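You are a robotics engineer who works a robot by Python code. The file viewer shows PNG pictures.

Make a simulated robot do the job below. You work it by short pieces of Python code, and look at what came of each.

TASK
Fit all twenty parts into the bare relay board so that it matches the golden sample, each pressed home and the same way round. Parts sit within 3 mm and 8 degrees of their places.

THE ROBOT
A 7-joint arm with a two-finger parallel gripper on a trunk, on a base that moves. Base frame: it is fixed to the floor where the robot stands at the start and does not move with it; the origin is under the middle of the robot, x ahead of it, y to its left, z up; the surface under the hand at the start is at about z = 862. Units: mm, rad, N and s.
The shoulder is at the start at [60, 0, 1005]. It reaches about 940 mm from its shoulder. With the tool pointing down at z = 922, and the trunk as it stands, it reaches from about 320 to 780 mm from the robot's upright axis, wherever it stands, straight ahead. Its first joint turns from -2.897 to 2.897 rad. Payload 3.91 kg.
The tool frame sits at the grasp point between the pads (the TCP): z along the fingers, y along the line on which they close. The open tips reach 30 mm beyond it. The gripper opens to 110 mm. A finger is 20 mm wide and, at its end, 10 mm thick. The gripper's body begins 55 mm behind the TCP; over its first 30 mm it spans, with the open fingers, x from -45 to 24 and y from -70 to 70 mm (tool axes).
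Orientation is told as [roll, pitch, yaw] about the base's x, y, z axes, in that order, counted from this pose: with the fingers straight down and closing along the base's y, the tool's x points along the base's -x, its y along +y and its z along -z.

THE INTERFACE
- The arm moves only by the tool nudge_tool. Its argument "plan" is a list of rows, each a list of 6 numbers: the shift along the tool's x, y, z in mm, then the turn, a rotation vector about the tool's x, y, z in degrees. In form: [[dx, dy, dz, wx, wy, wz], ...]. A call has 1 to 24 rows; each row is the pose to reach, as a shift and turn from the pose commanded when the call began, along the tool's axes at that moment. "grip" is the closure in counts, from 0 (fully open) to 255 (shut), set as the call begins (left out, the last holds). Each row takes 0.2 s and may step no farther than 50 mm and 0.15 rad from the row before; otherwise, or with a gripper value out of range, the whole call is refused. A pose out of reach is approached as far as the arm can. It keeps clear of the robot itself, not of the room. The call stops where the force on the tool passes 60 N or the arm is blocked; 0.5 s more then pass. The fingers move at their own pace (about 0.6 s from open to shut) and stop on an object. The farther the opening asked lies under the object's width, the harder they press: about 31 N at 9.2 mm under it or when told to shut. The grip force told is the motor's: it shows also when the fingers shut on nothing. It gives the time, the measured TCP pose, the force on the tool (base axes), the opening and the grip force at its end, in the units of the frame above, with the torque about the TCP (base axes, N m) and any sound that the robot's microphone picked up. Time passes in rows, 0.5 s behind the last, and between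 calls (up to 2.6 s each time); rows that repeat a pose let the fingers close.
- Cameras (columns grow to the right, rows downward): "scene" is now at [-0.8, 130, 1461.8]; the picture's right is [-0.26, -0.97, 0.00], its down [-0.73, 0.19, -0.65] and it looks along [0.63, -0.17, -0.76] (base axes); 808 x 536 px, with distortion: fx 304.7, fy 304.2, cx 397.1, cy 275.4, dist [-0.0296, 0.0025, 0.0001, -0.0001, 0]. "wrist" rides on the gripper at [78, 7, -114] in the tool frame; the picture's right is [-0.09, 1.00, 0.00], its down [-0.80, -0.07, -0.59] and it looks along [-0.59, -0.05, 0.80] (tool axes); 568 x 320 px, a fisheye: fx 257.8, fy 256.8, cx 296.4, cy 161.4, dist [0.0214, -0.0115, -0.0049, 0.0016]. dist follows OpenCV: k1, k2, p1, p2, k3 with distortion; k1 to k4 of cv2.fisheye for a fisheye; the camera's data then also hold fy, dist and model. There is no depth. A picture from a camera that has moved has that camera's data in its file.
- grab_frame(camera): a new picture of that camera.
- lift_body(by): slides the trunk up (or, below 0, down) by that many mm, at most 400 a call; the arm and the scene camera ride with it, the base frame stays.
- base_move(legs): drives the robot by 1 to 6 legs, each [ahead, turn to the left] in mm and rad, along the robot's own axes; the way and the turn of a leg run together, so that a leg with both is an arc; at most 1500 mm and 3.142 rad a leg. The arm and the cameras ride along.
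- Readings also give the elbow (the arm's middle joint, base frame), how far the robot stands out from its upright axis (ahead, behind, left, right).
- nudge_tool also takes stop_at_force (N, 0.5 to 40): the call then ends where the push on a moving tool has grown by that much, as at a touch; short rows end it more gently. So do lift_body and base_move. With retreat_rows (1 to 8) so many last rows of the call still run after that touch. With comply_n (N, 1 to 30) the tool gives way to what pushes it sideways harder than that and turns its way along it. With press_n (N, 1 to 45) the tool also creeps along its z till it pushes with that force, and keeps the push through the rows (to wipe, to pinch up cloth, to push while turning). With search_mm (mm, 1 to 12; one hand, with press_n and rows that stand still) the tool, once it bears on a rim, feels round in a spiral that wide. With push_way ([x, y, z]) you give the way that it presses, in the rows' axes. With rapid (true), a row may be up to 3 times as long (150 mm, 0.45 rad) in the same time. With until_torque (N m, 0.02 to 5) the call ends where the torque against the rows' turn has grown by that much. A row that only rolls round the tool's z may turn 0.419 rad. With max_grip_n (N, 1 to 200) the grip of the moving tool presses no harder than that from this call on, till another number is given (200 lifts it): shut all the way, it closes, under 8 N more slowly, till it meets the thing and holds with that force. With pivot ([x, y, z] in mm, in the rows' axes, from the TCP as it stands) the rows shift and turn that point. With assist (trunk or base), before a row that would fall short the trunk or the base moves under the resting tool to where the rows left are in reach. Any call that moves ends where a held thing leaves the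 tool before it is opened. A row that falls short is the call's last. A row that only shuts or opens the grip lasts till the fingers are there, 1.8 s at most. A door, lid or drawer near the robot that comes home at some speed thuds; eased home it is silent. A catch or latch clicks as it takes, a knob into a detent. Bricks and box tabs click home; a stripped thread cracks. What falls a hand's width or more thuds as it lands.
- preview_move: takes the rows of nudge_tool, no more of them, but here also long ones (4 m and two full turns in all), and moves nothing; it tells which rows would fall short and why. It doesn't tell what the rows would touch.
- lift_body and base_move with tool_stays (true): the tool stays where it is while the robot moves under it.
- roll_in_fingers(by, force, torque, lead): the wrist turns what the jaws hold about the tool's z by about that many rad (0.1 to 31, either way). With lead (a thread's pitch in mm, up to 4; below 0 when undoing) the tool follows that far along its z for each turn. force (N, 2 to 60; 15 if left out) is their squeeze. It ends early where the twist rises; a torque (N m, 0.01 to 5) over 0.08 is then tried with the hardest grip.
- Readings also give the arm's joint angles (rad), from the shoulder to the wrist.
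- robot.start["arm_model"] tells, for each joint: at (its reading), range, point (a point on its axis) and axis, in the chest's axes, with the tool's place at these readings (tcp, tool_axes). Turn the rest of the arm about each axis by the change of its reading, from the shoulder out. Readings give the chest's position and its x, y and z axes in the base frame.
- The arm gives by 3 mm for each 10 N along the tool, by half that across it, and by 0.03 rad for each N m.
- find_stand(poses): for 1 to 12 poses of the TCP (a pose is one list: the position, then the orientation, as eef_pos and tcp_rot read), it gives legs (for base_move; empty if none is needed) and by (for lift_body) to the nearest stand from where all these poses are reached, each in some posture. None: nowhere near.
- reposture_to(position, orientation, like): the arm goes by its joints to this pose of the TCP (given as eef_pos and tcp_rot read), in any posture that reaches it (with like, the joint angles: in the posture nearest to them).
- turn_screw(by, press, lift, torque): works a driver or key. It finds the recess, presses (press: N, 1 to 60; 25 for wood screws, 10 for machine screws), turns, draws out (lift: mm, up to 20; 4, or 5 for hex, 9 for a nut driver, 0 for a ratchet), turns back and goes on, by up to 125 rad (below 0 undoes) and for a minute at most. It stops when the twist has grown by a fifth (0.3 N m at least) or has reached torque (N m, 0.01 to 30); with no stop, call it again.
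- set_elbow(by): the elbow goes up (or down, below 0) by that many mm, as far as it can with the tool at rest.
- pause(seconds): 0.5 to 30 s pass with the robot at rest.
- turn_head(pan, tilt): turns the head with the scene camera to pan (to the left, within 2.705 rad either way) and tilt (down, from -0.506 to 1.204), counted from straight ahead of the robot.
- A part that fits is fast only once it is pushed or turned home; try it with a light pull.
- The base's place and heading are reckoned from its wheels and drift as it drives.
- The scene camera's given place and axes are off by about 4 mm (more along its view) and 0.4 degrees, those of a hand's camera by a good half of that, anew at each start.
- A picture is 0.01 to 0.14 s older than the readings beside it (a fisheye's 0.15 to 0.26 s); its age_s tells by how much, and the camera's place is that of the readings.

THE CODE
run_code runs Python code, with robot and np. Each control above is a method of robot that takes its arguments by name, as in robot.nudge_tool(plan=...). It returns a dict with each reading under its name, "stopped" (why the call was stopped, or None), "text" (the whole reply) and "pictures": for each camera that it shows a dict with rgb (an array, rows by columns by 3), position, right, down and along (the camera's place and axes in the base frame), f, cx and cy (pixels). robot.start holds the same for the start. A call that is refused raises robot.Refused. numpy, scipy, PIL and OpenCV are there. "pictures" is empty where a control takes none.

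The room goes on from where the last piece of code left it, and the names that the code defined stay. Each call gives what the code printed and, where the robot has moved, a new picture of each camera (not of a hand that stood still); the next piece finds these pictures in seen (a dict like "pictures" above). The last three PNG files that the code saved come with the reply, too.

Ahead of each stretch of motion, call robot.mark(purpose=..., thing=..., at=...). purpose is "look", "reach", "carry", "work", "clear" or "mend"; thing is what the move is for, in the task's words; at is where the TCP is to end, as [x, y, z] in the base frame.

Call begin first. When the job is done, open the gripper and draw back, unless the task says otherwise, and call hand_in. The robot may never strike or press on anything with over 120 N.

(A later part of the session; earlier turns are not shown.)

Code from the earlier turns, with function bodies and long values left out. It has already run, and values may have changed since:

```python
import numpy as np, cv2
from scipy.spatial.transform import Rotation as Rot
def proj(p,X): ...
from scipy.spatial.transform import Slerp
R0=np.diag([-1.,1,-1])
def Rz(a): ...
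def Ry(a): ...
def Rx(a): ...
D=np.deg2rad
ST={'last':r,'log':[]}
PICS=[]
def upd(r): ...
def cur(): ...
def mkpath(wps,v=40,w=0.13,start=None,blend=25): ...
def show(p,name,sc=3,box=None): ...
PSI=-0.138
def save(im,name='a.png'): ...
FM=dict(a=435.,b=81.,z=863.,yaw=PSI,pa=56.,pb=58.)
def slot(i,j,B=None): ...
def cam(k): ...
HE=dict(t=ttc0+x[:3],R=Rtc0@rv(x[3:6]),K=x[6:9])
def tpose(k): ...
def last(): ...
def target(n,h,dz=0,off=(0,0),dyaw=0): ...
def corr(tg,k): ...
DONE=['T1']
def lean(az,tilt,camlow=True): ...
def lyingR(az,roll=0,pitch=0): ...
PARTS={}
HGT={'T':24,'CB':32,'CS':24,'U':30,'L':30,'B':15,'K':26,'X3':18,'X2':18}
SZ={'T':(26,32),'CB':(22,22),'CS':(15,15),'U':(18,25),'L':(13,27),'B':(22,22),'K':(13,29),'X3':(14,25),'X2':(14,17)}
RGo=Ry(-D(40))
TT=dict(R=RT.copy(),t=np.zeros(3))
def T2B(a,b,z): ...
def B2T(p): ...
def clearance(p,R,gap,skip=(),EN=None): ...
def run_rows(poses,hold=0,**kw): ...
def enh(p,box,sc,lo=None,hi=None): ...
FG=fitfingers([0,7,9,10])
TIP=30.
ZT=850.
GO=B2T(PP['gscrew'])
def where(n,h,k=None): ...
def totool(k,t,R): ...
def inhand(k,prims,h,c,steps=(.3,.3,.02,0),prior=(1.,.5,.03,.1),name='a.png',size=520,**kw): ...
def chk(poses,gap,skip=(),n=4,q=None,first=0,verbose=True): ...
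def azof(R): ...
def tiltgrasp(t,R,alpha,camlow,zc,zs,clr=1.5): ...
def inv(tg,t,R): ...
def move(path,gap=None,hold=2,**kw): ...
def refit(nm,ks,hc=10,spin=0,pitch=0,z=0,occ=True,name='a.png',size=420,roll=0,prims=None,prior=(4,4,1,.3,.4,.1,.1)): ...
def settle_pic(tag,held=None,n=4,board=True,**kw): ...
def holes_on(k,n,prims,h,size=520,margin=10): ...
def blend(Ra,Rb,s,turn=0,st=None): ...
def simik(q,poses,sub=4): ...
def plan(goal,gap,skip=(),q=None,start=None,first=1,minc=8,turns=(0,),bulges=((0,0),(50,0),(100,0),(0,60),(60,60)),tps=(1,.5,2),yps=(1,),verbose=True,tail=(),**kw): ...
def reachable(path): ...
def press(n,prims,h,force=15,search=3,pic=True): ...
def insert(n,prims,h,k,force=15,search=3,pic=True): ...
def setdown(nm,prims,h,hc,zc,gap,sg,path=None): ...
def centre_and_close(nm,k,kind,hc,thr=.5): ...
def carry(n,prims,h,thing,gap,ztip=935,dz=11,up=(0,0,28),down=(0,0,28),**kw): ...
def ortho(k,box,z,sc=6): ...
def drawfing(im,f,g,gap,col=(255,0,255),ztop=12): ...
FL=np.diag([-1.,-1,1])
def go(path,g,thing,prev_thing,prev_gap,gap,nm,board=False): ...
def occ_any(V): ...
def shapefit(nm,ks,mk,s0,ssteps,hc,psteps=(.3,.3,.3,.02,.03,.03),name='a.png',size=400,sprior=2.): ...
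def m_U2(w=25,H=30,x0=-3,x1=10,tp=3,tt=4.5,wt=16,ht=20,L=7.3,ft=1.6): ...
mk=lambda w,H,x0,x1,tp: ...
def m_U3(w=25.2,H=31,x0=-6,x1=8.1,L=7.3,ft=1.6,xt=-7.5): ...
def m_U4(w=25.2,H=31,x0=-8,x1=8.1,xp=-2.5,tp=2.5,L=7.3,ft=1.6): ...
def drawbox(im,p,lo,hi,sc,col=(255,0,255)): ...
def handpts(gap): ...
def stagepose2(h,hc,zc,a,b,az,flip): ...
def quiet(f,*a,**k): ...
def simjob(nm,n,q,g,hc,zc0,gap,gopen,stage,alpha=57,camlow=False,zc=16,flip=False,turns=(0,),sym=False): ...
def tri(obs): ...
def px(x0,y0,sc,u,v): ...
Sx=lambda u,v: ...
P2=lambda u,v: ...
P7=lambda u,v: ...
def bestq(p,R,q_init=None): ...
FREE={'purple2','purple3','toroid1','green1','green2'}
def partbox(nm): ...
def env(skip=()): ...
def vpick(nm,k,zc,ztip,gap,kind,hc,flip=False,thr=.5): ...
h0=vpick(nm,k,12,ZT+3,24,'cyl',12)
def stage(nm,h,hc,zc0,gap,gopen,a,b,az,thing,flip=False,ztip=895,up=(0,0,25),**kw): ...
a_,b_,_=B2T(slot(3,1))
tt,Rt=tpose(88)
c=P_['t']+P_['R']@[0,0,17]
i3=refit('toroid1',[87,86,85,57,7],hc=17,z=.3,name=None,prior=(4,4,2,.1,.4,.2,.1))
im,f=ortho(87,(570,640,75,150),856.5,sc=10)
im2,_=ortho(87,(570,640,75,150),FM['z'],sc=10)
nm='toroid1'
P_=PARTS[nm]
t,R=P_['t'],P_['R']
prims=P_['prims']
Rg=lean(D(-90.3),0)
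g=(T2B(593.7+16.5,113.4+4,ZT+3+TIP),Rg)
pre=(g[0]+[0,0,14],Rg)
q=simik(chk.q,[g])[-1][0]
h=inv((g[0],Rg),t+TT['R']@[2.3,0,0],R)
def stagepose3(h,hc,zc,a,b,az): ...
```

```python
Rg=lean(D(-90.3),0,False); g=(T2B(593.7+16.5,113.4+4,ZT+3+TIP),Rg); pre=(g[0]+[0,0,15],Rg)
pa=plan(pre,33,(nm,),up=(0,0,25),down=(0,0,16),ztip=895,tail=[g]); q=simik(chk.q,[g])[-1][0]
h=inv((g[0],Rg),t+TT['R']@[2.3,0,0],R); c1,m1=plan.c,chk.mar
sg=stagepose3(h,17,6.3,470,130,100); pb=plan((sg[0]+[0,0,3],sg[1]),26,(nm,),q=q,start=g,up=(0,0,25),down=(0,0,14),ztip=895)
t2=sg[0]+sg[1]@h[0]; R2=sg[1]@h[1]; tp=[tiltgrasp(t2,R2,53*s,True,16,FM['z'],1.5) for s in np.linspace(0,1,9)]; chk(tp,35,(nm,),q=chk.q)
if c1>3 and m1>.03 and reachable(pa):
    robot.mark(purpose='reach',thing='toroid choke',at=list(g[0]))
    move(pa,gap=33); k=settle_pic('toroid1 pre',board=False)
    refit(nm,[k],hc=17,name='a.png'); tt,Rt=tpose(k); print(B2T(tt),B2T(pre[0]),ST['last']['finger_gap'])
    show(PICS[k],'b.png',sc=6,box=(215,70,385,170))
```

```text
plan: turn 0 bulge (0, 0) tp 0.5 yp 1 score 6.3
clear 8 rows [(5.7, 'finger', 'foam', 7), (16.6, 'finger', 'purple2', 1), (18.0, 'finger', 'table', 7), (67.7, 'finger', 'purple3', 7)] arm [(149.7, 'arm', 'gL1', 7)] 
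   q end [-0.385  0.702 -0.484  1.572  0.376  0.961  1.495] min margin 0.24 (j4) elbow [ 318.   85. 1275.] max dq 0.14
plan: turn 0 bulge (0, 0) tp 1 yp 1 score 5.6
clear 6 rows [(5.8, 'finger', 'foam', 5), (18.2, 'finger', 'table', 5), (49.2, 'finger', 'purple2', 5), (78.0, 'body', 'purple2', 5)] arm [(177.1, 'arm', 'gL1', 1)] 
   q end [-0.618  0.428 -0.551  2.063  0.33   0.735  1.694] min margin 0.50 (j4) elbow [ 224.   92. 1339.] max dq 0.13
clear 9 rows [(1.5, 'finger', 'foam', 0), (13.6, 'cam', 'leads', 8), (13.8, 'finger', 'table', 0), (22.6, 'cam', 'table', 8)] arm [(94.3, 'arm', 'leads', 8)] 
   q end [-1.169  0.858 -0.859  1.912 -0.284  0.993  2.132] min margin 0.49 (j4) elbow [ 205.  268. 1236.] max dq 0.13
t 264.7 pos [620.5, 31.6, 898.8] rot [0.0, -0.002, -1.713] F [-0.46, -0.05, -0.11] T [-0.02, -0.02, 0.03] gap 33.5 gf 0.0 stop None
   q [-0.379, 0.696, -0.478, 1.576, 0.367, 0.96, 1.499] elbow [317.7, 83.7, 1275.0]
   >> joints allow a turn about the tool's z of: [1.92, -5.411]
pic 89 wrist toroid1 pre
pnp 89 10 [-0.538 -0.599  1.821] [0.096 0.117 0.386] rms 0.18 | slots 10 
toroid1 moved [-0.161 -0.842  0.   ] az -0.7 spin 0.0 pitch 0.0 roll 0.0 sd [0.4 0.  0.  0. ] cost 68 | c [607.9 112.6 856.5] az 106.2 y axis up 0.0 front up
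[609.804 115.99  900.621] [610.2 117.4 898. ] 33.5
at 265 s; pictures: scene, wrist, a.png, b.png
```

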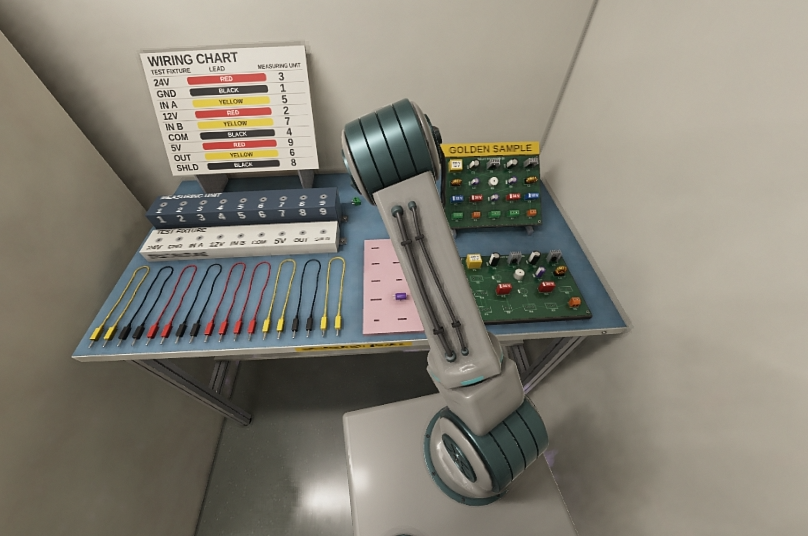

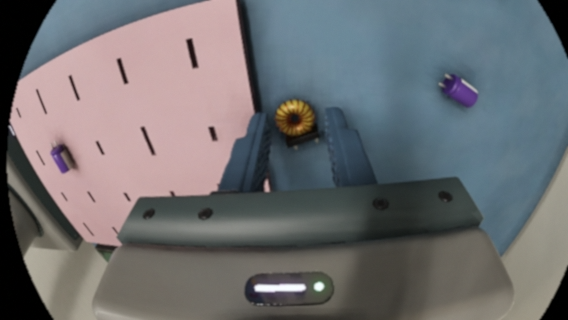

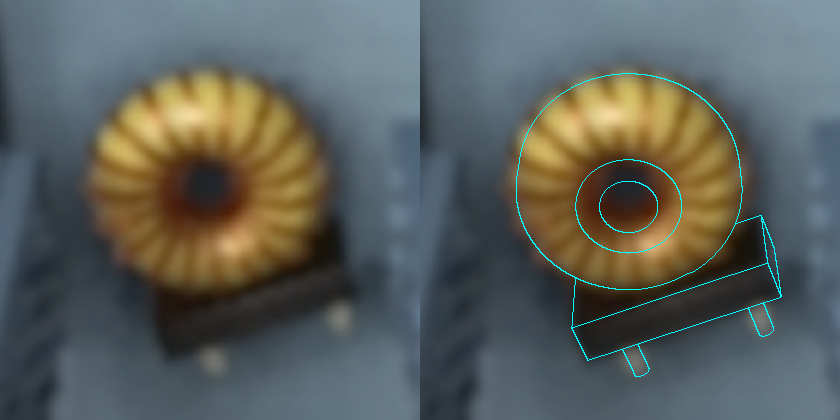

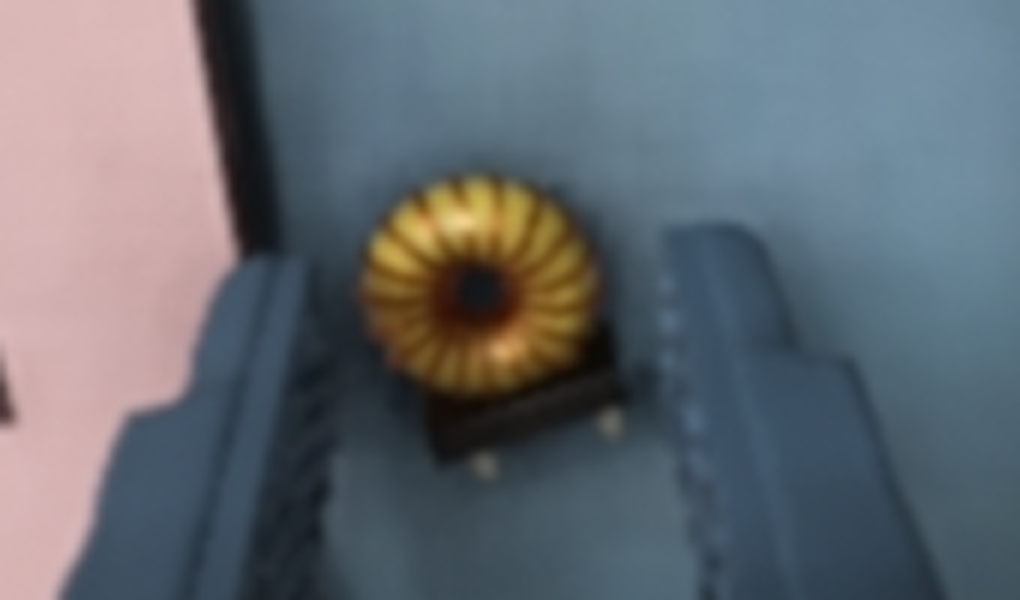

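```python
g=(T2B(610.5,116.6,ZT+3+TIP),Rg)
r=move(mkpath([corr(g,k)],v=6),hold=2,stop_at_force=3)
k=settle_pic('toroid1 open',board=False); refit(nm,[k],hc=17,name='a.png'); tt,Rt=tpose(k); print(B2T(tt))
t,R=totool(k,P_['t'],P_['R']); print(t+R@[0,0,17])
```

```text
t 266.1 pos [620.3, 31.0, 881.3] rot [0.0, -0.002, -1.713] F [0.2, -0.1, 0.28] T [0.0, 0.02, 0.01] gap 33.5 gf 0.1 stop None
   q [-0.372, 0.723, -0.468, 1.583, 0.379, 0.927, 1.491] elbow [324.1, 83.6, 1266.0]
   >> joints allow a turn about the tool's z of: [1.92, -5.411]
pic 90 wrist toroid1 open
pnp 90 10 [0.497 0.147 0.508] [ 0.078 -1.152 -0.083] rms 0.18 | slots 10 
toroid1 moved [-0.348  0.193  0.   ] az 0.3 spin 0.0 pitch 0.0 roll 0.0 sd [0.3 0.  0.  0. ] cost 71 | c [607.5 112.7 856.5] az 106.5 y axis up 0.0 front up
[610.611 116.249 881.808]
[-3.485 -3.128 25.355]
at 266 s; pictures: scene, wrist, a.png
```

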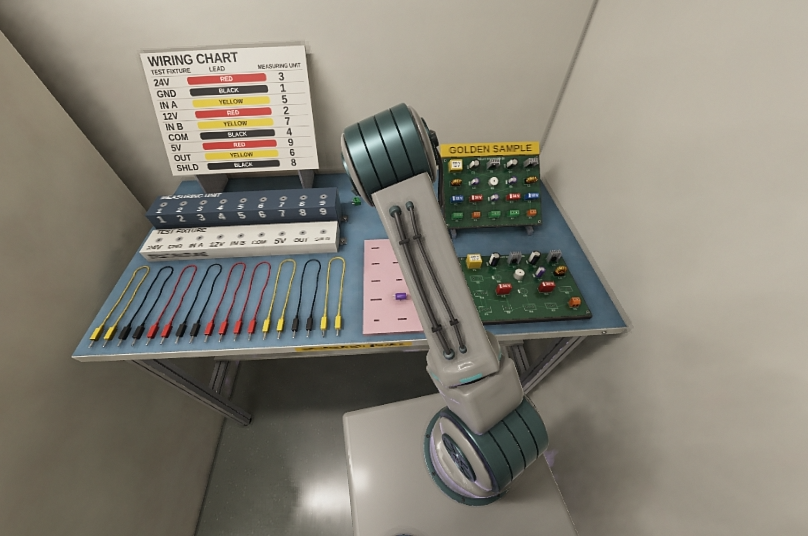

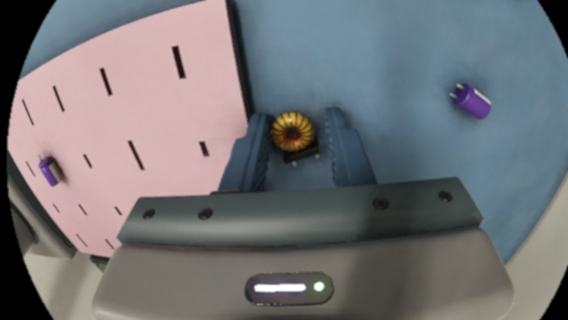

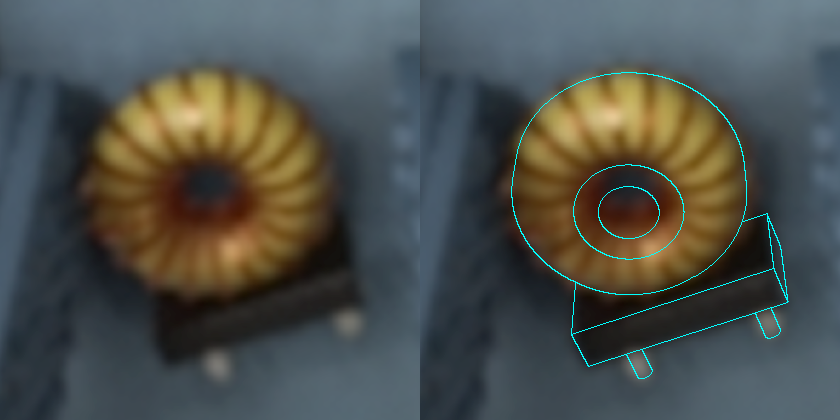

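```python
r=upd(robot.nudge_tool(plan=[[0]*6]*2,grip=255)); print(r['finger_gap'],r.get('mean force'))
k=settle_pic('toroid1 closed',board=False); P_['t']=P_['t']+TT['R']@[3,0,0]
refit(nm,[k],hc=17,z=.3,pitch=.02,spin=.02,name='a.png',prior=(2,2,.7,.1,.05,.04,.1))
h=totool(k,P_['t'],P_['R']); print(h, h[0]+h[1]@[0,0,17])
```

```text
25.4 [-0.09, 0.11, 0.36]
pic 91 wrist toroid1 closed
pnp 91 11 [ 0.473 -0.114  0.994] [ 0.073 -0.201 -0.433] rms 0.15 | slots 11 
toroid1 moved [-0.116 -1.087 -0.278] az -2.5 spin -0.2 pitch -0.3 roll 0.0 sd [0.4 0.7 0.5 0. ] cost 65 | c [610.5 111.6 856.2] az 104.0 y axis up -0.2 front up
(array([-21.078,   4.054,  26.181]), array([[ 0.004, -0.246,  0.969],
       [-0.001, -0.969, -0.246],
       [ 1.   ,  0.   , -0.004]])) [-4.6   -0.126 26.106]
at 267 s; pictures: scene, wrist, a.png
```

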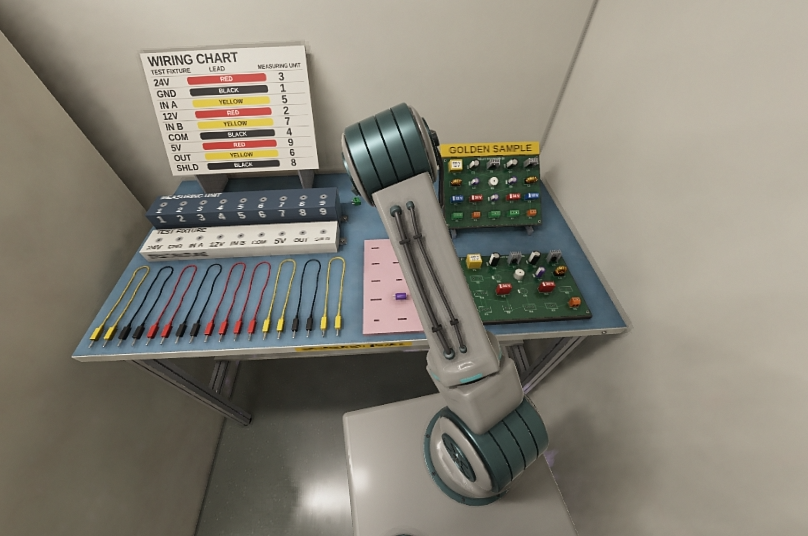

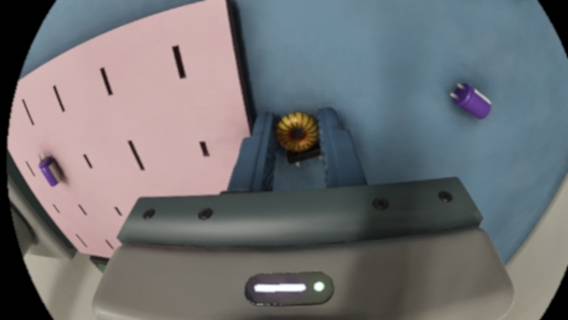

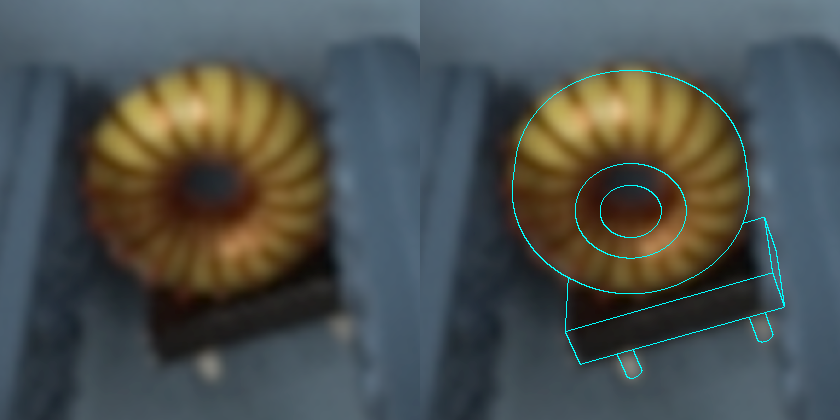

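```python
stagepose2_old=stagepose2
def stagepose2(h,hc,zc,a,b,az,flip=None): return stagepose3(h,hc,zc,a,b,az)
k=stage('toroid1',h,17,6.2,25.4,35,470,130,100,'toroid choke',up=(0,0,28))
def tiltpath2(nm,alpha,camlow,zc,zs,k,clr=1.5):
    t,R=PARTS[nm]['t'],PARTS[nm]['R']; tt,Rt=tpose(k); sx=1 if camlow else -1
    g=tiltgrasp(t,R,alpha,camlow,zc,zs,clr); c0=tt+Rt@[10*sx,0,TIP]; c1=g[0]+g[1]@[10*sx,0,TIP]
    sl=Slerp([0,1],Rot.from_matrix([Rt,g[1]])); ang=Rot.from_matrix(Rt.T@g[1]).magnitude(); n=int(np.ceil(ang/.14))+1; st=np.ones(n); st[0]=.6; st[-1]=.5; out=[]
    for s in np.minimum(np.cumsum(st)/st.sum(),1):
        Rs=blend(Rt,g[1],s); c=c0+(c1-c0)*s+[0,0,2*np.sin(np.pi*s)]; out.append(corr((c-Rs@[10*sx,0,TIP],Rs),k))
    return out
if k:
    tp=tiltpath2(nm,53,True,17,FM['z'],k,clr=1.8); c=chk(tp,35,(nm,))
    P_=PARTS[nm]; print([totool(k,P_['t'],P_['R'])[0]],[inv(x,P_['t']+P_['R']@[0,0,17],P_['R'])[0].round(1) for x in tp])
```

```text
plan: turn 0 bulge (0, 0) tp 2 yp 1 score 6.6
clear 6 rows [(5.3, 'finger', 'foam', 5), (17.6, 'finger', 'table', 5), (49.7, 'finger', 'purple2', 5), (78.0, 'body', 'purple2', 5)] arm [(175.8, 'arm', 'gL1', 1)] 
   q end [-0.6    0.425 -0.527  2.062  0.316  0.732  1.657] min margin 0.50 (j4) elbow [ 225.   90. 1339.] max dq 0.14
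  open clearance [(44.2, 'finger', 'purple2'), (75.1, 'body', 'purple2')]
  down to [485.5, 68.7, 893.8] planned [484.5  68.6 894.6] [-0.1, 0.5, 0.3] stopped in row 4: 
pic 92 wrist toroid1 laid
pnp 92 7 [-0.32  -0.005  0.298] [ 0.546 -0.109 -0.804] rms 1.09 | slots 7 
  centre height over foam 5.6
toroid1 moved [0.181 0.807 0.   ] az 0.7 spin 0.0 pitch 0.0 roll 0.0 sd [0.4 0.  0.  0. ] cost 99 | c [470.6 131.2 868.5] az 100.6 y axis up 0.2 front up
clear 8 rows [(1.5, 'finger', 'foam', 7), (13.5, 'cam', 'leads', 7), (13.8, 'finger', 'table', 7), (22.5, 'cam', 'table', 7)] arm [(94.2, 'arm', 'leads', 7)] 
   q end [-1.15   0.841 -0.824  1.911 -0.321  0.998  2.161] min margin 0.53 (j4) elbow [ 208.  263. 1241.] max dq 0.12
[array([-20.198,   4.259,  25.451])] [array([-3. , -0.7, 26.7]), array([-1.2, -1. , 28.8]), array([ 0.8, -1.2, 30.1]), array([ 2.7, -1.3, 30.6]), array([ 4.4, -1.2, 30.3]), array([ 5.6, -0.9, 29.3]), array([ 6.2, -0.6, 27.9]), array([ 6.3, -0.3, 27.2])]
at 271 s; pictures: scene, wrist, a.png
```

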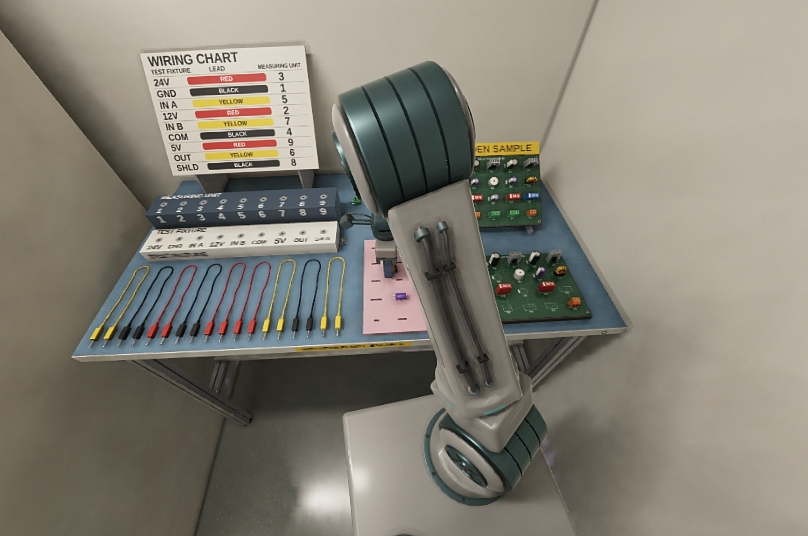

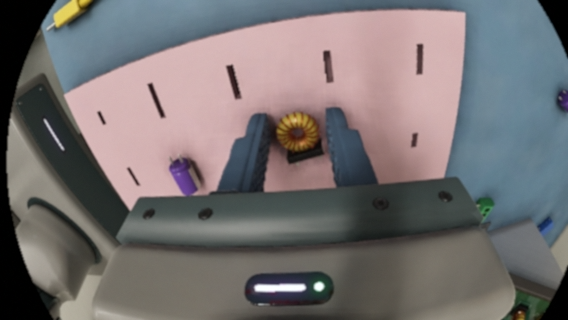

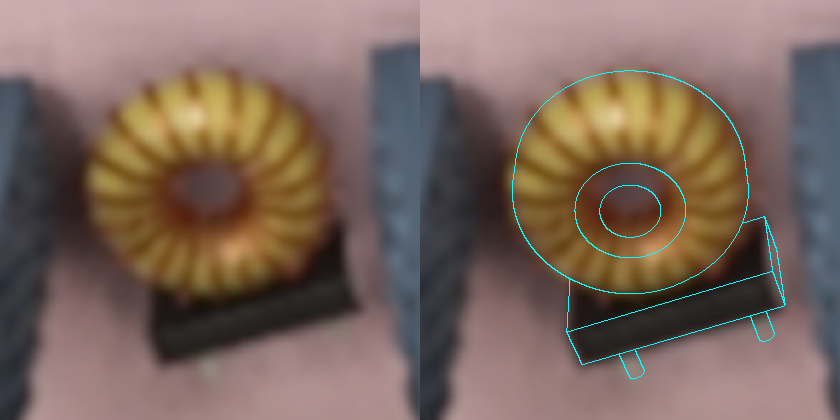

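```python
tp=tiltpath2(nm,53,True,16.3,FM['z'],k,clr=1.4); c=chk(tp,35,(nm,))
if chk.mar>.03 and reachable(tp):
    robot.mark(purpose='reach',thing='toroid choke (regrip for insertion)',at=list(tp[-1][0]))
    move(tp); k=settle_pic('toroid1 tilted',board=False)
    refit(nm,[k],hc=17,z=.3,name='a.png',prior=(1,1,1,.01,.05,.1,.1))
    t,R=totool(k,P_['t'],P_['R']); print(t,t+R@[0,0,17],R)
```

```text
clear 8 rows [(1.1, 'finger', 'foam', 7), (13.1, 'cam', 'leads', 7), (13.4, 'finger', 'table', 7), (22.1, 'cam', 'table', 7)] arm [(93.8, 'arm', 'leads', 7)] 
   q end [-1.15   0.841 -0.824  1.912 -0.321  0.995  2.16 ] min margin 0.53 (j4) elbow [ 208.  263. 1240.] max dq 0.12
t 272.7 pos [482.6, 82.6, 889.0] rot [0.012, -0.924, -1.535] F [-0.35, -0.29, 0.36] T [0.02, 0.01, 0.02] gap 34.2 gf 0.1 stop None
   q [-1.154, 0.838, -0.826, 1.918, -0.323, 0.991, 2.169] elbow [207.4, 261.7, 1239.1]
   >> joints allow a turn about the tool's z of: [1.92, -5.76]
pic 93 wrist toroid1 tilted
pnp 93 7 [ 0.063 -0.21   0.343] [-0.835 -0.806  0.672] rms 0.33 | slots 7 
toroid1 moved [-0.352 -0.107  1.289] az -0.3 spin 0.0 pitch 0.0 roll 0.0 sd [0.4 0.  0.  0. ] cost 101 | c [470.3 131.  869.8] az 100.3 y axis up 0.2 front up
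[-5.088  0.15  39.202] [ 5.145  0.217 25.627] [[ 0.799 -0.006  0.602]
 [-0.011 -1.     0.004]
 [ 0.602 -0.01  -0.799]]
at 273 s; pictures: scene, wrist, a.png
```

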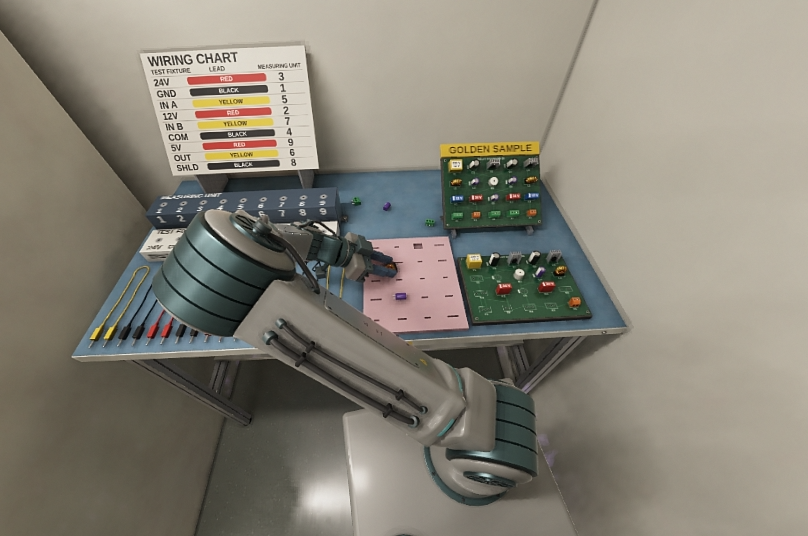

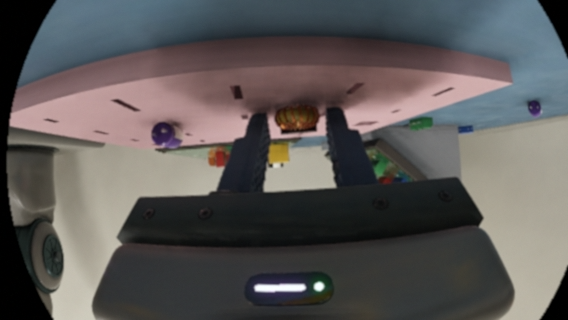

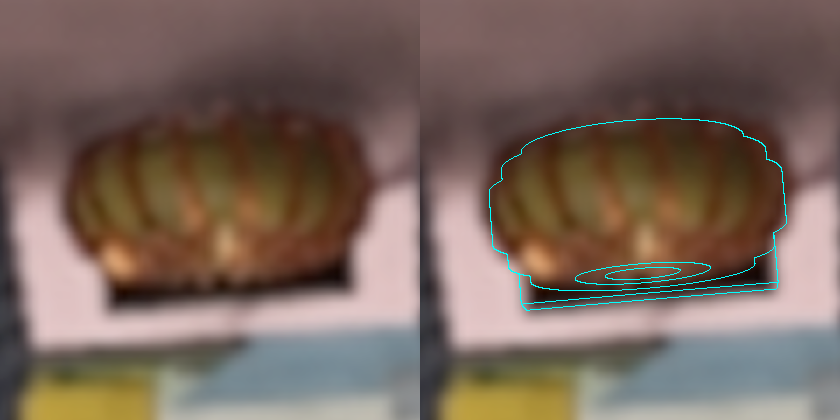

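```python
h0=centre_and_close(nm,k,'box',17); kc=last(); h0=(h0[0],h0[1]@FL); FREE.discard(nm)
h=inhand(kc,prims,h0,(0,0,17),name='b.png',size=400,prior=(1,.7,.02,.05)); hm=((h[0]+h0[0])/2,h0[1])
save(enh(PICS[93],(340,90,568,200),6),'c.png')
if 24<ST['last']['finger_gap']<28:
    k=carry('L1',prims,hm,'toroid choke',26,ztip=935)
    if k: 
        h=inhand(k,prims,hm,(0,0,17),name=None,prior=(1,.7,.02,.05)); where('L1',h,k); save(holes_on(k,'L1',prims,h,margin=25),'a.png')
```

```text
off centre 0.22
  closed: gap 26.4 F [-0.05, 0.17, 0.1]
pic 94 wrist toroid1 closed
in hand: dx -0.07 dz -0.35 pitch 0.6 spin 0.0 sd [0.186 0.31 ] [0.283 0.   ] cost 80 t [-5.028 -0.    38.953]
seated clearance [(4.3, 'finger', 'board'), (6.1, 'finger', 'T1'), (11.3, 'finger', 'C1')]
plan: turn 0 bulge (60, 60) tp 1 yp 1 score 3.9
clear 17 rows [(12.7, 'finger', 'T1', 16), (14.7, 'finger', 'C1', 16), (15.3, 'finger', 'board', 16), (29.4, 'finger', 'foam', 16)] arm [(71.3, 'arm', 'gL1', 16)] 
   q end [ 0.038  0.629 -0.372  1.768  0.055  1.411 -0.297] min margin 0.55 (j4) elbow [ 311.  -23. 1293.] max dq 0.25
t 277.3 pos [429.8, -143.9, 912.4] rot [-0.008, 0.653, -0.147] F [0.49, 0.06, -0.43] T [0.0, 0.0, -0.01] gap 26.4 gf 30.7 stop None
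   q [0.049, 0.628, -0.358, 1.763, 0.04, 1.417, -0.286] elbow [311.5, -25.8, 1291.5]
   >> joints allow a turn about the tool's z of: [4.189, -3.84]
pic 95 wrist L1 over holes
pnp 95 22 [-0.116 -0.373  1.359] [2.512 3.673 0.674] rms 0.15 | slots 14 C3(0.4,0.1) K1(-0.1,-0.1) C5(-0.1,-0.5) K4(-0.1,-0.1) X1(0.1,0.0) X2(0.0,0.1) X3(0.0,-0.1) X4(0.1,0.2)
L1 base at [-0.198 -2.19  13.163] pin tips [-0.282 -2.224  5.563] rot deg [-0.252  0.636  0.113]
in hand: dx -0.19 dz -0.14 pitch 0.2 spin 0.0 sd [0.212 0.387] [0.555 0.   ] cost 78 t [-5.185 -0.    38.977]
L1 base at [-0.036 -2.19  13.164] pin tips [-0.153 -2.223  5.565] rot deg [-0.252  0.882  0.112]
at 277 s; pictures: scene, wrist, b.png, c.png, a.png
```

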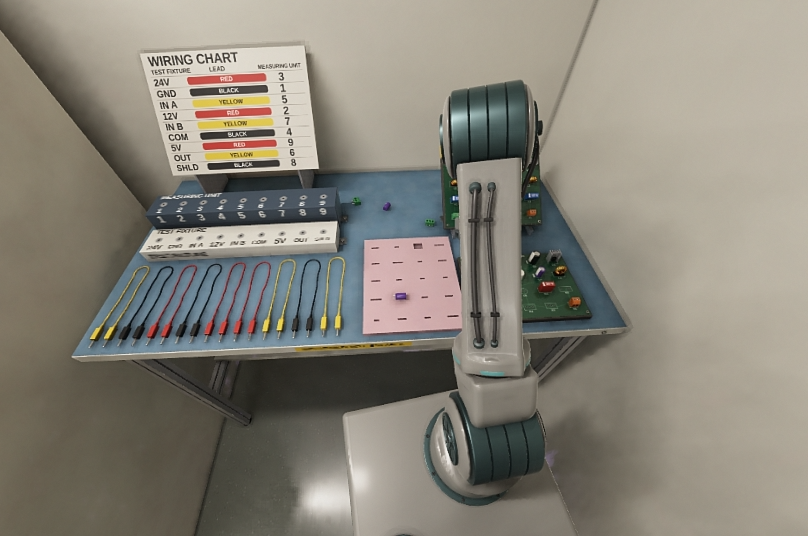

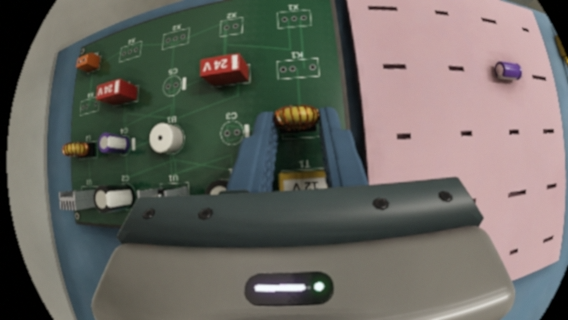

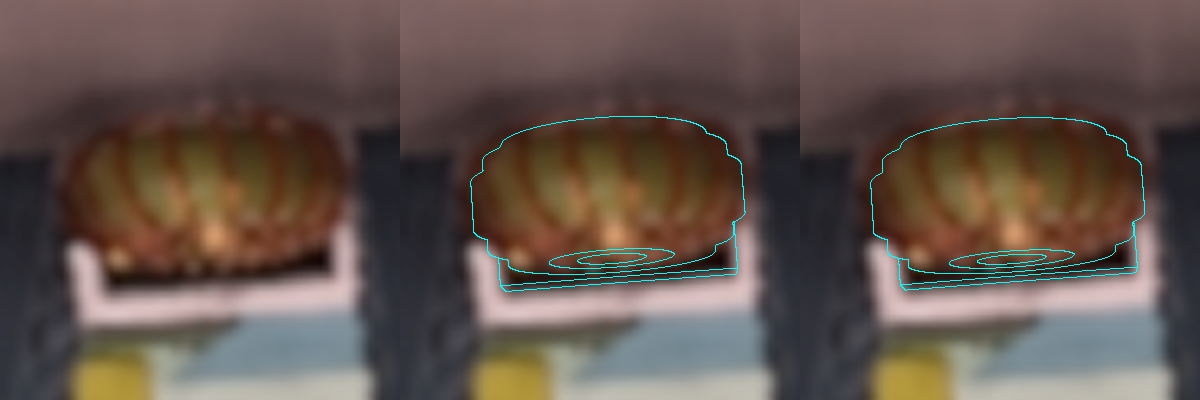

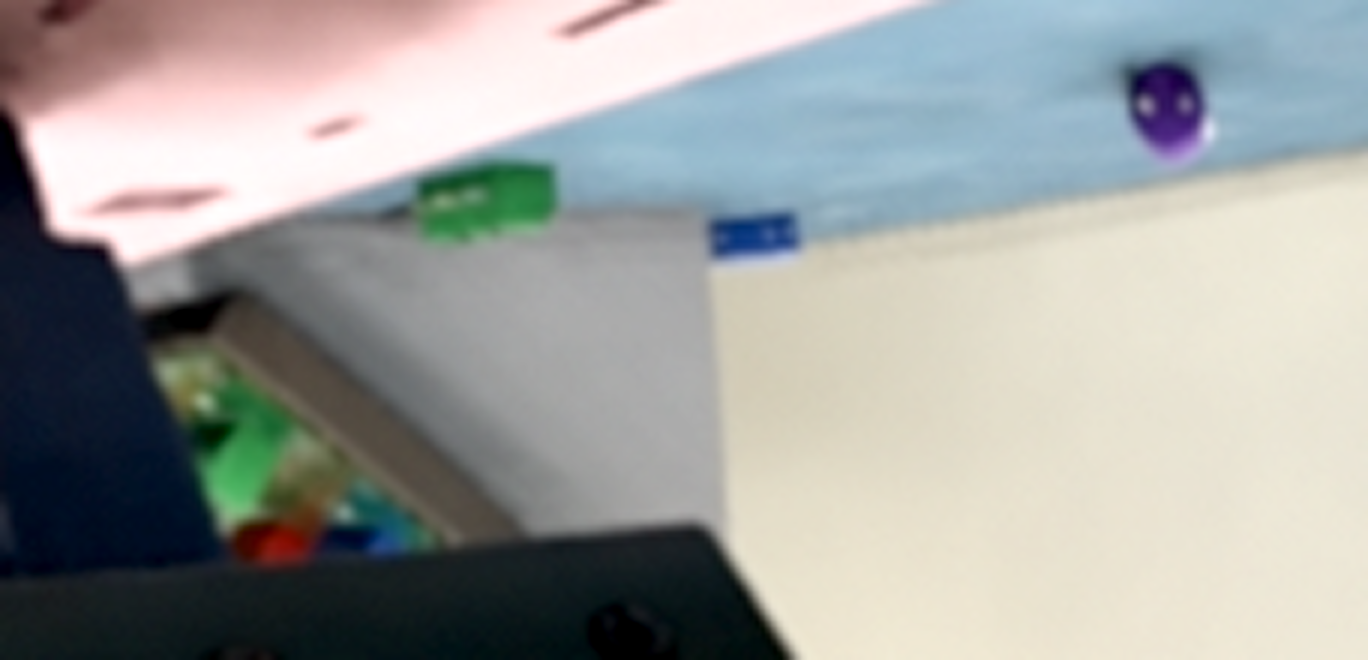

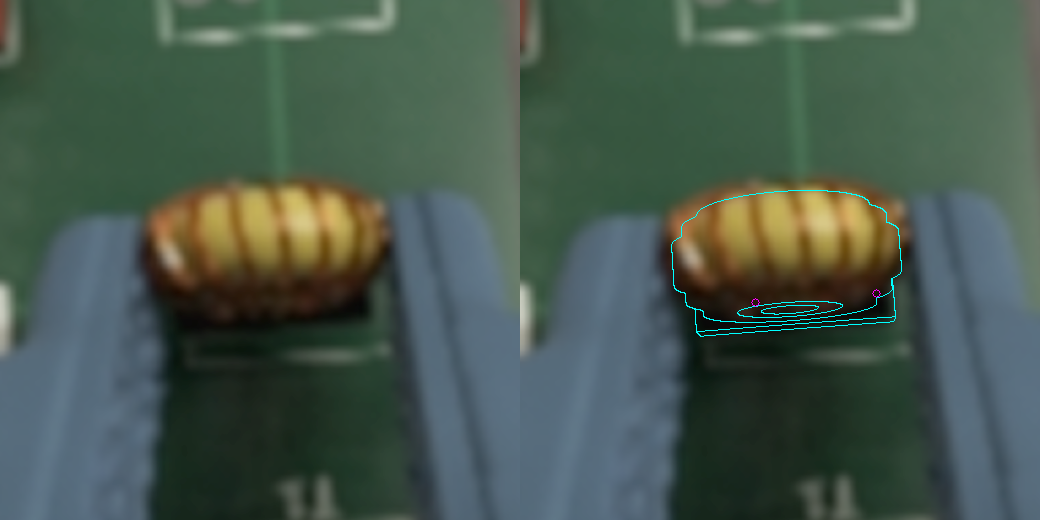

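```python
h=(h[0]+np.array([.8,0,.59])*.6,hm[1])
ok,h2,kk=insert('L1',prims,h,k)
print(ok)
```

```text
L1 base at [-0.632 -2.191 13.177] pin tips [-0.716 -2.224  5.578] rot deg [-0.252  0.636  0.113]
  lowered: [1.1, -0.2, 0.7] stopped in row 7: 
pic 96 wrist L1 touch
L1 base at [0.486 1.823 6.867] pin tips [ 0.503  1.84  -0.733] rot deg [ 0.123 -0.126  0.065]
  shifted
  press 4.0 s F [0.07, -0.51, 7.05] gap 26.4 ['the tool went since the first touch: [1.0, -0.6, -6.9]', 'heard: snap'] stopped in row 5: it sank and bears again, or is held from two sides; the commanded pose is now the measured one
pic 97 wrist L1 pressed
L1 base at [ 0.098  0.332 -0.154] pin tips [-0.199  0.269 -7.748] rot deg [-0.485  2.241 -0.491]
True
at 284 s; pictures: scene, wrist, a.png
```

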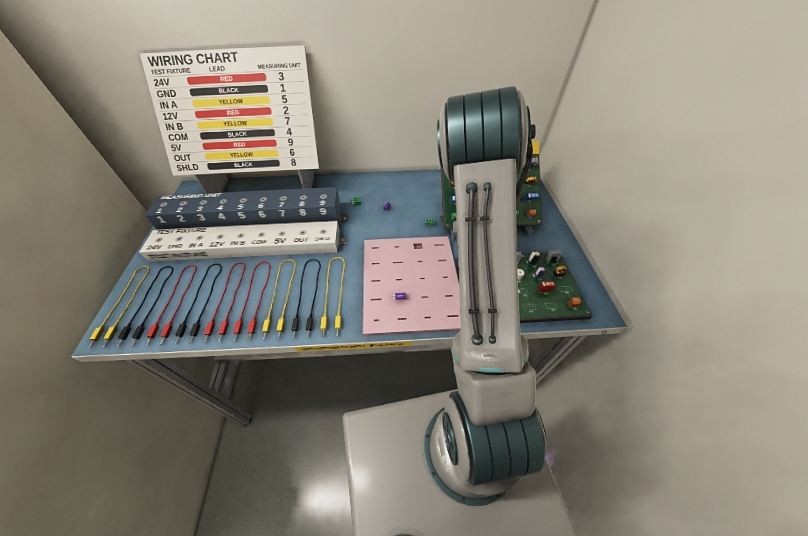

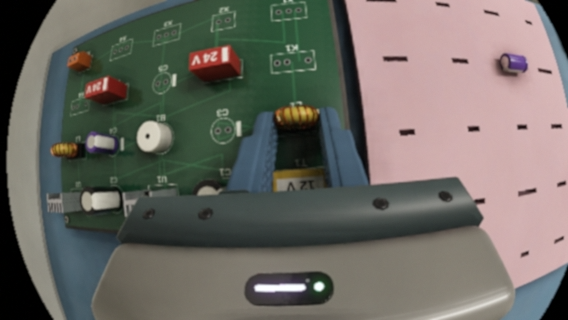

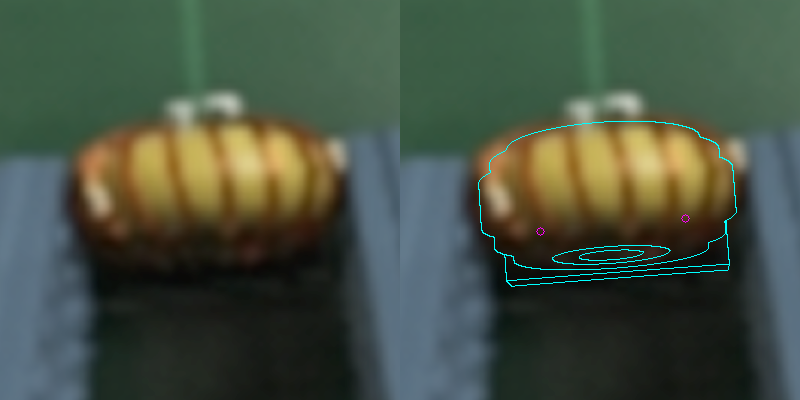

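```python
DONE.append('L1')
def insert(n,prims,h,k,force=15,search=3,pic=True,gain=.62):
    robot.mark(purpose='work',thing='press '+n+' home',at=list(target(n,h,0)[0]))
    t0_=where(n,h,k)[0]; z=t0_[2]; off=t0_[:2]*(1-gain)
    zs=[z-.3,z-.8]+list(np.arange(z-2,3.9,-1.5))
    r=run_rows([corr(target(n,h,dz,off),k) for dz in zs],stop_at_force=3); print('  lowered:',r['force'],(r['stopped'] or '')[:18])
    k2=settle_pic(n+' touch',(prims,h),verbose=False); t,Rp=where(n,h,k2)
    if r['stopped']:
        tipz=t[2]-7.3; tt,Rt=tpose(k2); pt=h[0]+h[1]@[0,0,-7.3]; d=pt-HE['t']; d/=np.linalg.norm(d); dw=Rt@d
        if tipz>.9 or tipz<-2.6:
            dl=np.clip(-tipz/dw[2],-5,5); h=(h[0]+d*dl,h[1]); print('  touch height moves the part along the view by %.1f'%dl); t,Rp=where(n,h,k2)
        if np.hypot(*t[:2])>1.8 and t[2]>6:
            r=run_rows([corr(target(n,h,t[2]+1.2,t[:2]*.7),k2),corr(target(n,h,t[2]+1.2),k2),corr(target(n,h,t[2]+.5),k2)]); print('  shifted')
    ok,kk=press(n,prims,h,force,search,pic)
    return ok,h,kk
nm='green1'; P_=PARTS[nm]; t,R=P_['t'],P_['R']
def pitchgrasp(t,R,zc,ztip,pitch,flip=False,roll=0,off=0,dyaw=0):
    """pitch>0 leans the hand towards the part's top; roll>0 leans it towards the part's left seen from the pins; lowest tip edge at ztip"""
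    az=azof(R); Rg=Rz(PSI+az+dyaw)@Rx(-roll)@Ry(pitch)@(Rz(np.pi) if flip else np.eye(3))@R0
    c=t+R@[0,0,zc]+Rz(PSI+az)@[0,off,0]; low=min((Rg@[x,y,0])[2] for x in(-10,10) for y in(-20,20))
    return np.array([c[0],c[1],ztip-low])-Rg[:,2]*TIP,Rg
EN=env((nm,))
for flip in(False,True):
  for pitch in(-30,-20,-10,0):
    s=''
    for roll,off in((0,0),(0,10),(0,20),(6,0),(6,10),(6,15),(12,0)):
        g=pitchgrasp(t,R,10,ZT+2,D(pitch),flip,D(roll),off); c=[c for c in clearance(*g,33+2*off,EN=EN) if c[2]!='table'][0]; s+=' | r%d o%d %.0f %s/%s'%(roll,off,*c)
    print(flip,pitch,s)
im=cv2.resize(PICS[7]['rgb'],None,fx=3,fy=3,interpolation=cv2.INTER_CUBIC); p=cam(7)
for e in EN:
    if e[0] in('golden','stand','gX1','gK1','gL1'):
        import itertools
        C=np.array(list(itertools.product(*[(-1,1)]*3)))
        for i in range(8):
            for j in range(i+1,8):
                if (C[i]!=C[j]).sum()==1:
                    P=(np.linspace(C[i],C[j],30)*e[2])@e[3].T+e[1]; P=P@TT['R'].T; cv2.polylines(im,[((proj(p,P)+.5)*3).astype(np.int32)],False,(255,0,255) if e[0]!='stand' else (255,255,0),1)
save(im[50:850,:900],'a.png')
```

```text
False -30  | r0 o0 1 finger/golden | r0 o10 1 finger/golden | r0 o20 1 finger/golden | r6 o0 4 finger/golden | r6 o10 4 finger/golden | r6 o15 4 finger/golden | r12 o0 7 finger/golden
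False -20  | r0 o0 -4 body/gK1 | r0 o10 -0 finger/golden | r0 o20 -0 finger/golden | r6 o0 4 finger/golden | r6 o10 4 finger/golden | r6 o15 4 finger/golden | r12 o0 7 finger/golden
False -10  | r0 o0 -3 body/gK1 | r0 o10 -3 body/golden | r0 o20 -3 body/golden | r6 o0 2 body/golden | r6 o10 2 body/golden | r6 o15 2 body/golden | r12 o0 6 body/golden
False 0  | r0 o0 -8 body/golden | r0 o10 -7 body/golden | r0 o20 -7 body/golden | r6 o0 -7 body/golden | r6 o10 -7 body/golden | r6 o15 -7 body/golden | r12 o0 -7 body/golden
True -30  | r0 o0 1 finger/golden | r0 o10 1 finger/golden | r0 o20 1 finger/golden | r6 o0 4 finger/golden | r6 o10 4 finger/golden | r6 o15 4 finger/golden | r12 o0 7 finger/golden
True -20  | r0 o0 -0 finger/golden | r0 o10 -0 finger/golden | r0 o20 -0 finger/golden | r6 o0 4 finger/golden | r6 o10 4 finger/golden | r6 o15 4 finger/golden | r12 o0 7 finger/golden
True -10  | r0 o0 -4 body/gK1 | r0 o10 -2 finger/golden | r0 o20 -2 finger/golden | r6 o0 3 finger/golden | r6 o10 3 finger/golden | r6 o15 3 finger/golden | r12 o0 7 finger/golden
True 0  | r0 o0 -8 cam/golden | r0 o10 -5 cam/golden | r0 o20 -4 body/golden | r6 o0 -1 body/golden | r6 o10 -0 body/golden | r6 o15 1 body/golden | r12 o0 4 body/golden
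at 284 s; pictures: a.png
```

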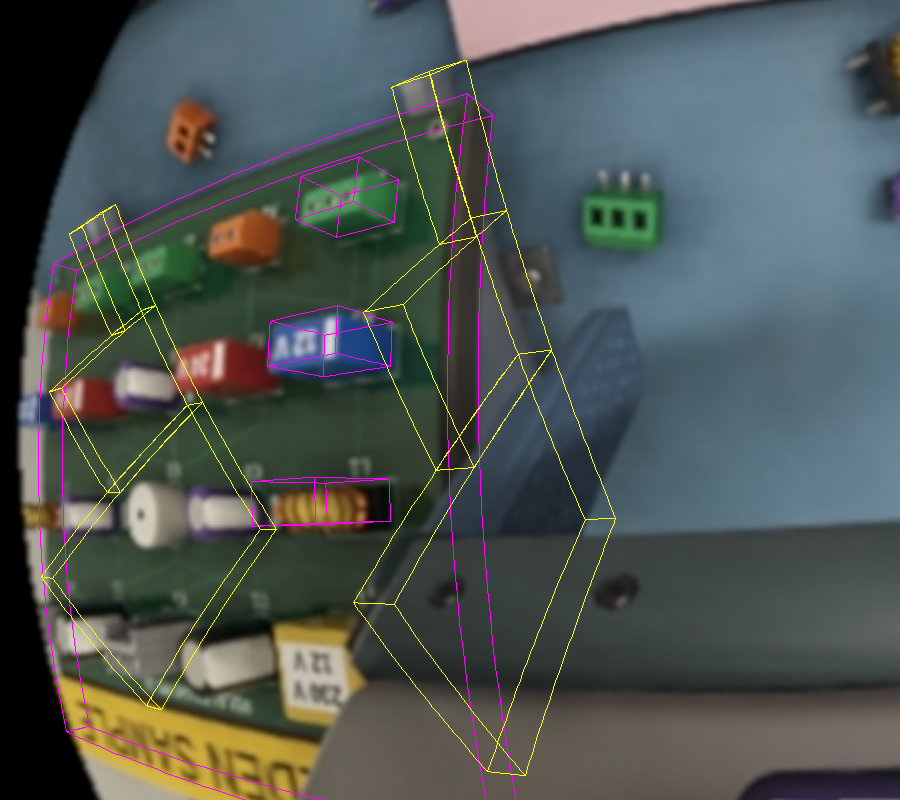

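```python
_env1=env
def env(skip=()):
    L=[e for e in _env1(skip) if e[0]!='golden']
    L.append(('golden',GO+RGo@[103,-130,-8],np.array([113,137,8.]),RGo)); return L
for pitch,roll in((-25,5),(-30,5),(-35,5),(-30,0)):
    g=pitchgrasp(t,R,10,ZT+2,D(pitch),False,D(roll)); print(pitch,roll,clearance(*g,33,(nm,))[:4],inv(g,t+R@[0,0,10],R)[0])
g=pitchgrasp(t,R,11,ZT+2,D(-30),False,D(4.5)); pre=(g[0]-g[1][:,2]*14+[0,0,14],g[1]); p,Rc=cur()
pa=plan(pre,34,(nm,),up=-Rc[:,2]*4+[0,0,32],down=(0,14,14),ztip=925,turns=(0,),tail=[g],minc=7,bulges=((0,0),(0,60),(-30,60),(0,30),(-30,100)))
print(clearance(p,Rc,34,('L1',))[:3])
```

```text
-25 5 [(1.4, 'finger', 'table'), (6.2, 'finger', 'golden'), (6.7, 'body', 'gK1'), (17.4, 'finger', 'stand')] [ 0.401  0.083 30.861]
-30 5 [(1.4, 'finger', 'table'), (6.7, 'finger', 'golden'), (9.3, 'body', 'gK1'), (18.0, 'finger', 'stand')] [ 0.859  0.15  31.487]
-35 5 [(1.4, 'finger', 'table'), (7.0, 'finger', 'golden'), (14.8, 'body', 'gK1'), (18.9, 'finger', 'stand')] [ 1.404  0.214 32.005]
-30 0 [(2.0, 'finger', 'table'), (3.8, 'body', 'gK1'), (4.2, 'finger', 'golden'), (15.8, 'finger', 'stand')] [ 0. -0. 30.]
plan: turn 0 bulge (0, 0) tp 1 yp 1 score 3.8
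clear 11 rows [(6.2, 'finger', 'golden', 10), (21.0, 'finger', 'stand', 10), (21.2, 'finger', 'T1', 1), (22.3, 'finger', 'gX1', 7)] arm [(99.1, 'arm', 'gL1', 1)] 
   q end [-0.339  0.544 -0.49   1.914  0.032  0.26   0.301] min margin 0.54 (j6) elbow [ 278.   58. 1314.] max dq 0.18
[(3.5, 'finger', 'board'), (4.3, 'finger', 'T1'), (8.6, 'finger', 'C1')]
at 284 s; pictures: none, as the robot has not moved
```

```python
g=pitchgrasp(t,R,13,ZT+2,D(-30),False,D(4.5)); pre=(g[0]-g[1][:,2]*12+[0,0,14]+TT['R']@[0,1,0],g[1])
pa=plan(pre,34,(nm,),up=-Rc[:,2]*4+[0,0,32],down=(0,14,14),ztip=925,turns=(0,),tail=[g],minc=6,bulges=((0,0),(0,60),(-30,60),(0,30),(-30,100)))
k=go(pa,g,'green terminal','toroid choke',34,34,nm)
refit(nm,[k],hc=10,name='a.png')
```

```text
plan: turn 0 bulge (0, 0) tp 1 yp 1 score 2.2
clear 11 rows [(6.3, 'finger', 'golden', 10), (20.3, 'finger', 'stand', 10), (21.2, 'finger', 'T1', 1), (21.8, 'finger', 'gX1', 7)] arm [(98.9, 'arm', 'gL1', 1)] 
   q end [-0.335  0.552 -0.486  1.905  0.038  0.261  0.296] min margin 0.54 (j6) elbow [ 281.   58. 1312.] max dq 0.18
released: gap 34.1 F [-0.4, 0.4, -1.0] []
t 287.3 pos [628.5, -75.0, 906.1] rot [-0.096, -0.525, -0.337] F [-0.03, -0.08, 0.02] T [0.0, -0.01, 0.01] gap 34.1 gf 0.1 stop None
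   q [-0.332, 0.552, -0.483, 1.908, 0.014, 0.257, 0.319] elbow [274.5, 54.5, 1310.3]
   >> joints allow a turn about the tool's z of: [3.665, -4.363]
pic 98 wrist green1 pre
too few features
green1 moved [ 0.591 -0.665  0.   ] az 0.2 spin 0.0 pitch 0.0 roll 0.0 sd [0.4 0.  0.  0. ] cost 31 | c [649.5   5.1 857. ] az -13.6 y axis up 0.0 front up
at 287 s; pictures: scene, wrist, a.png
```

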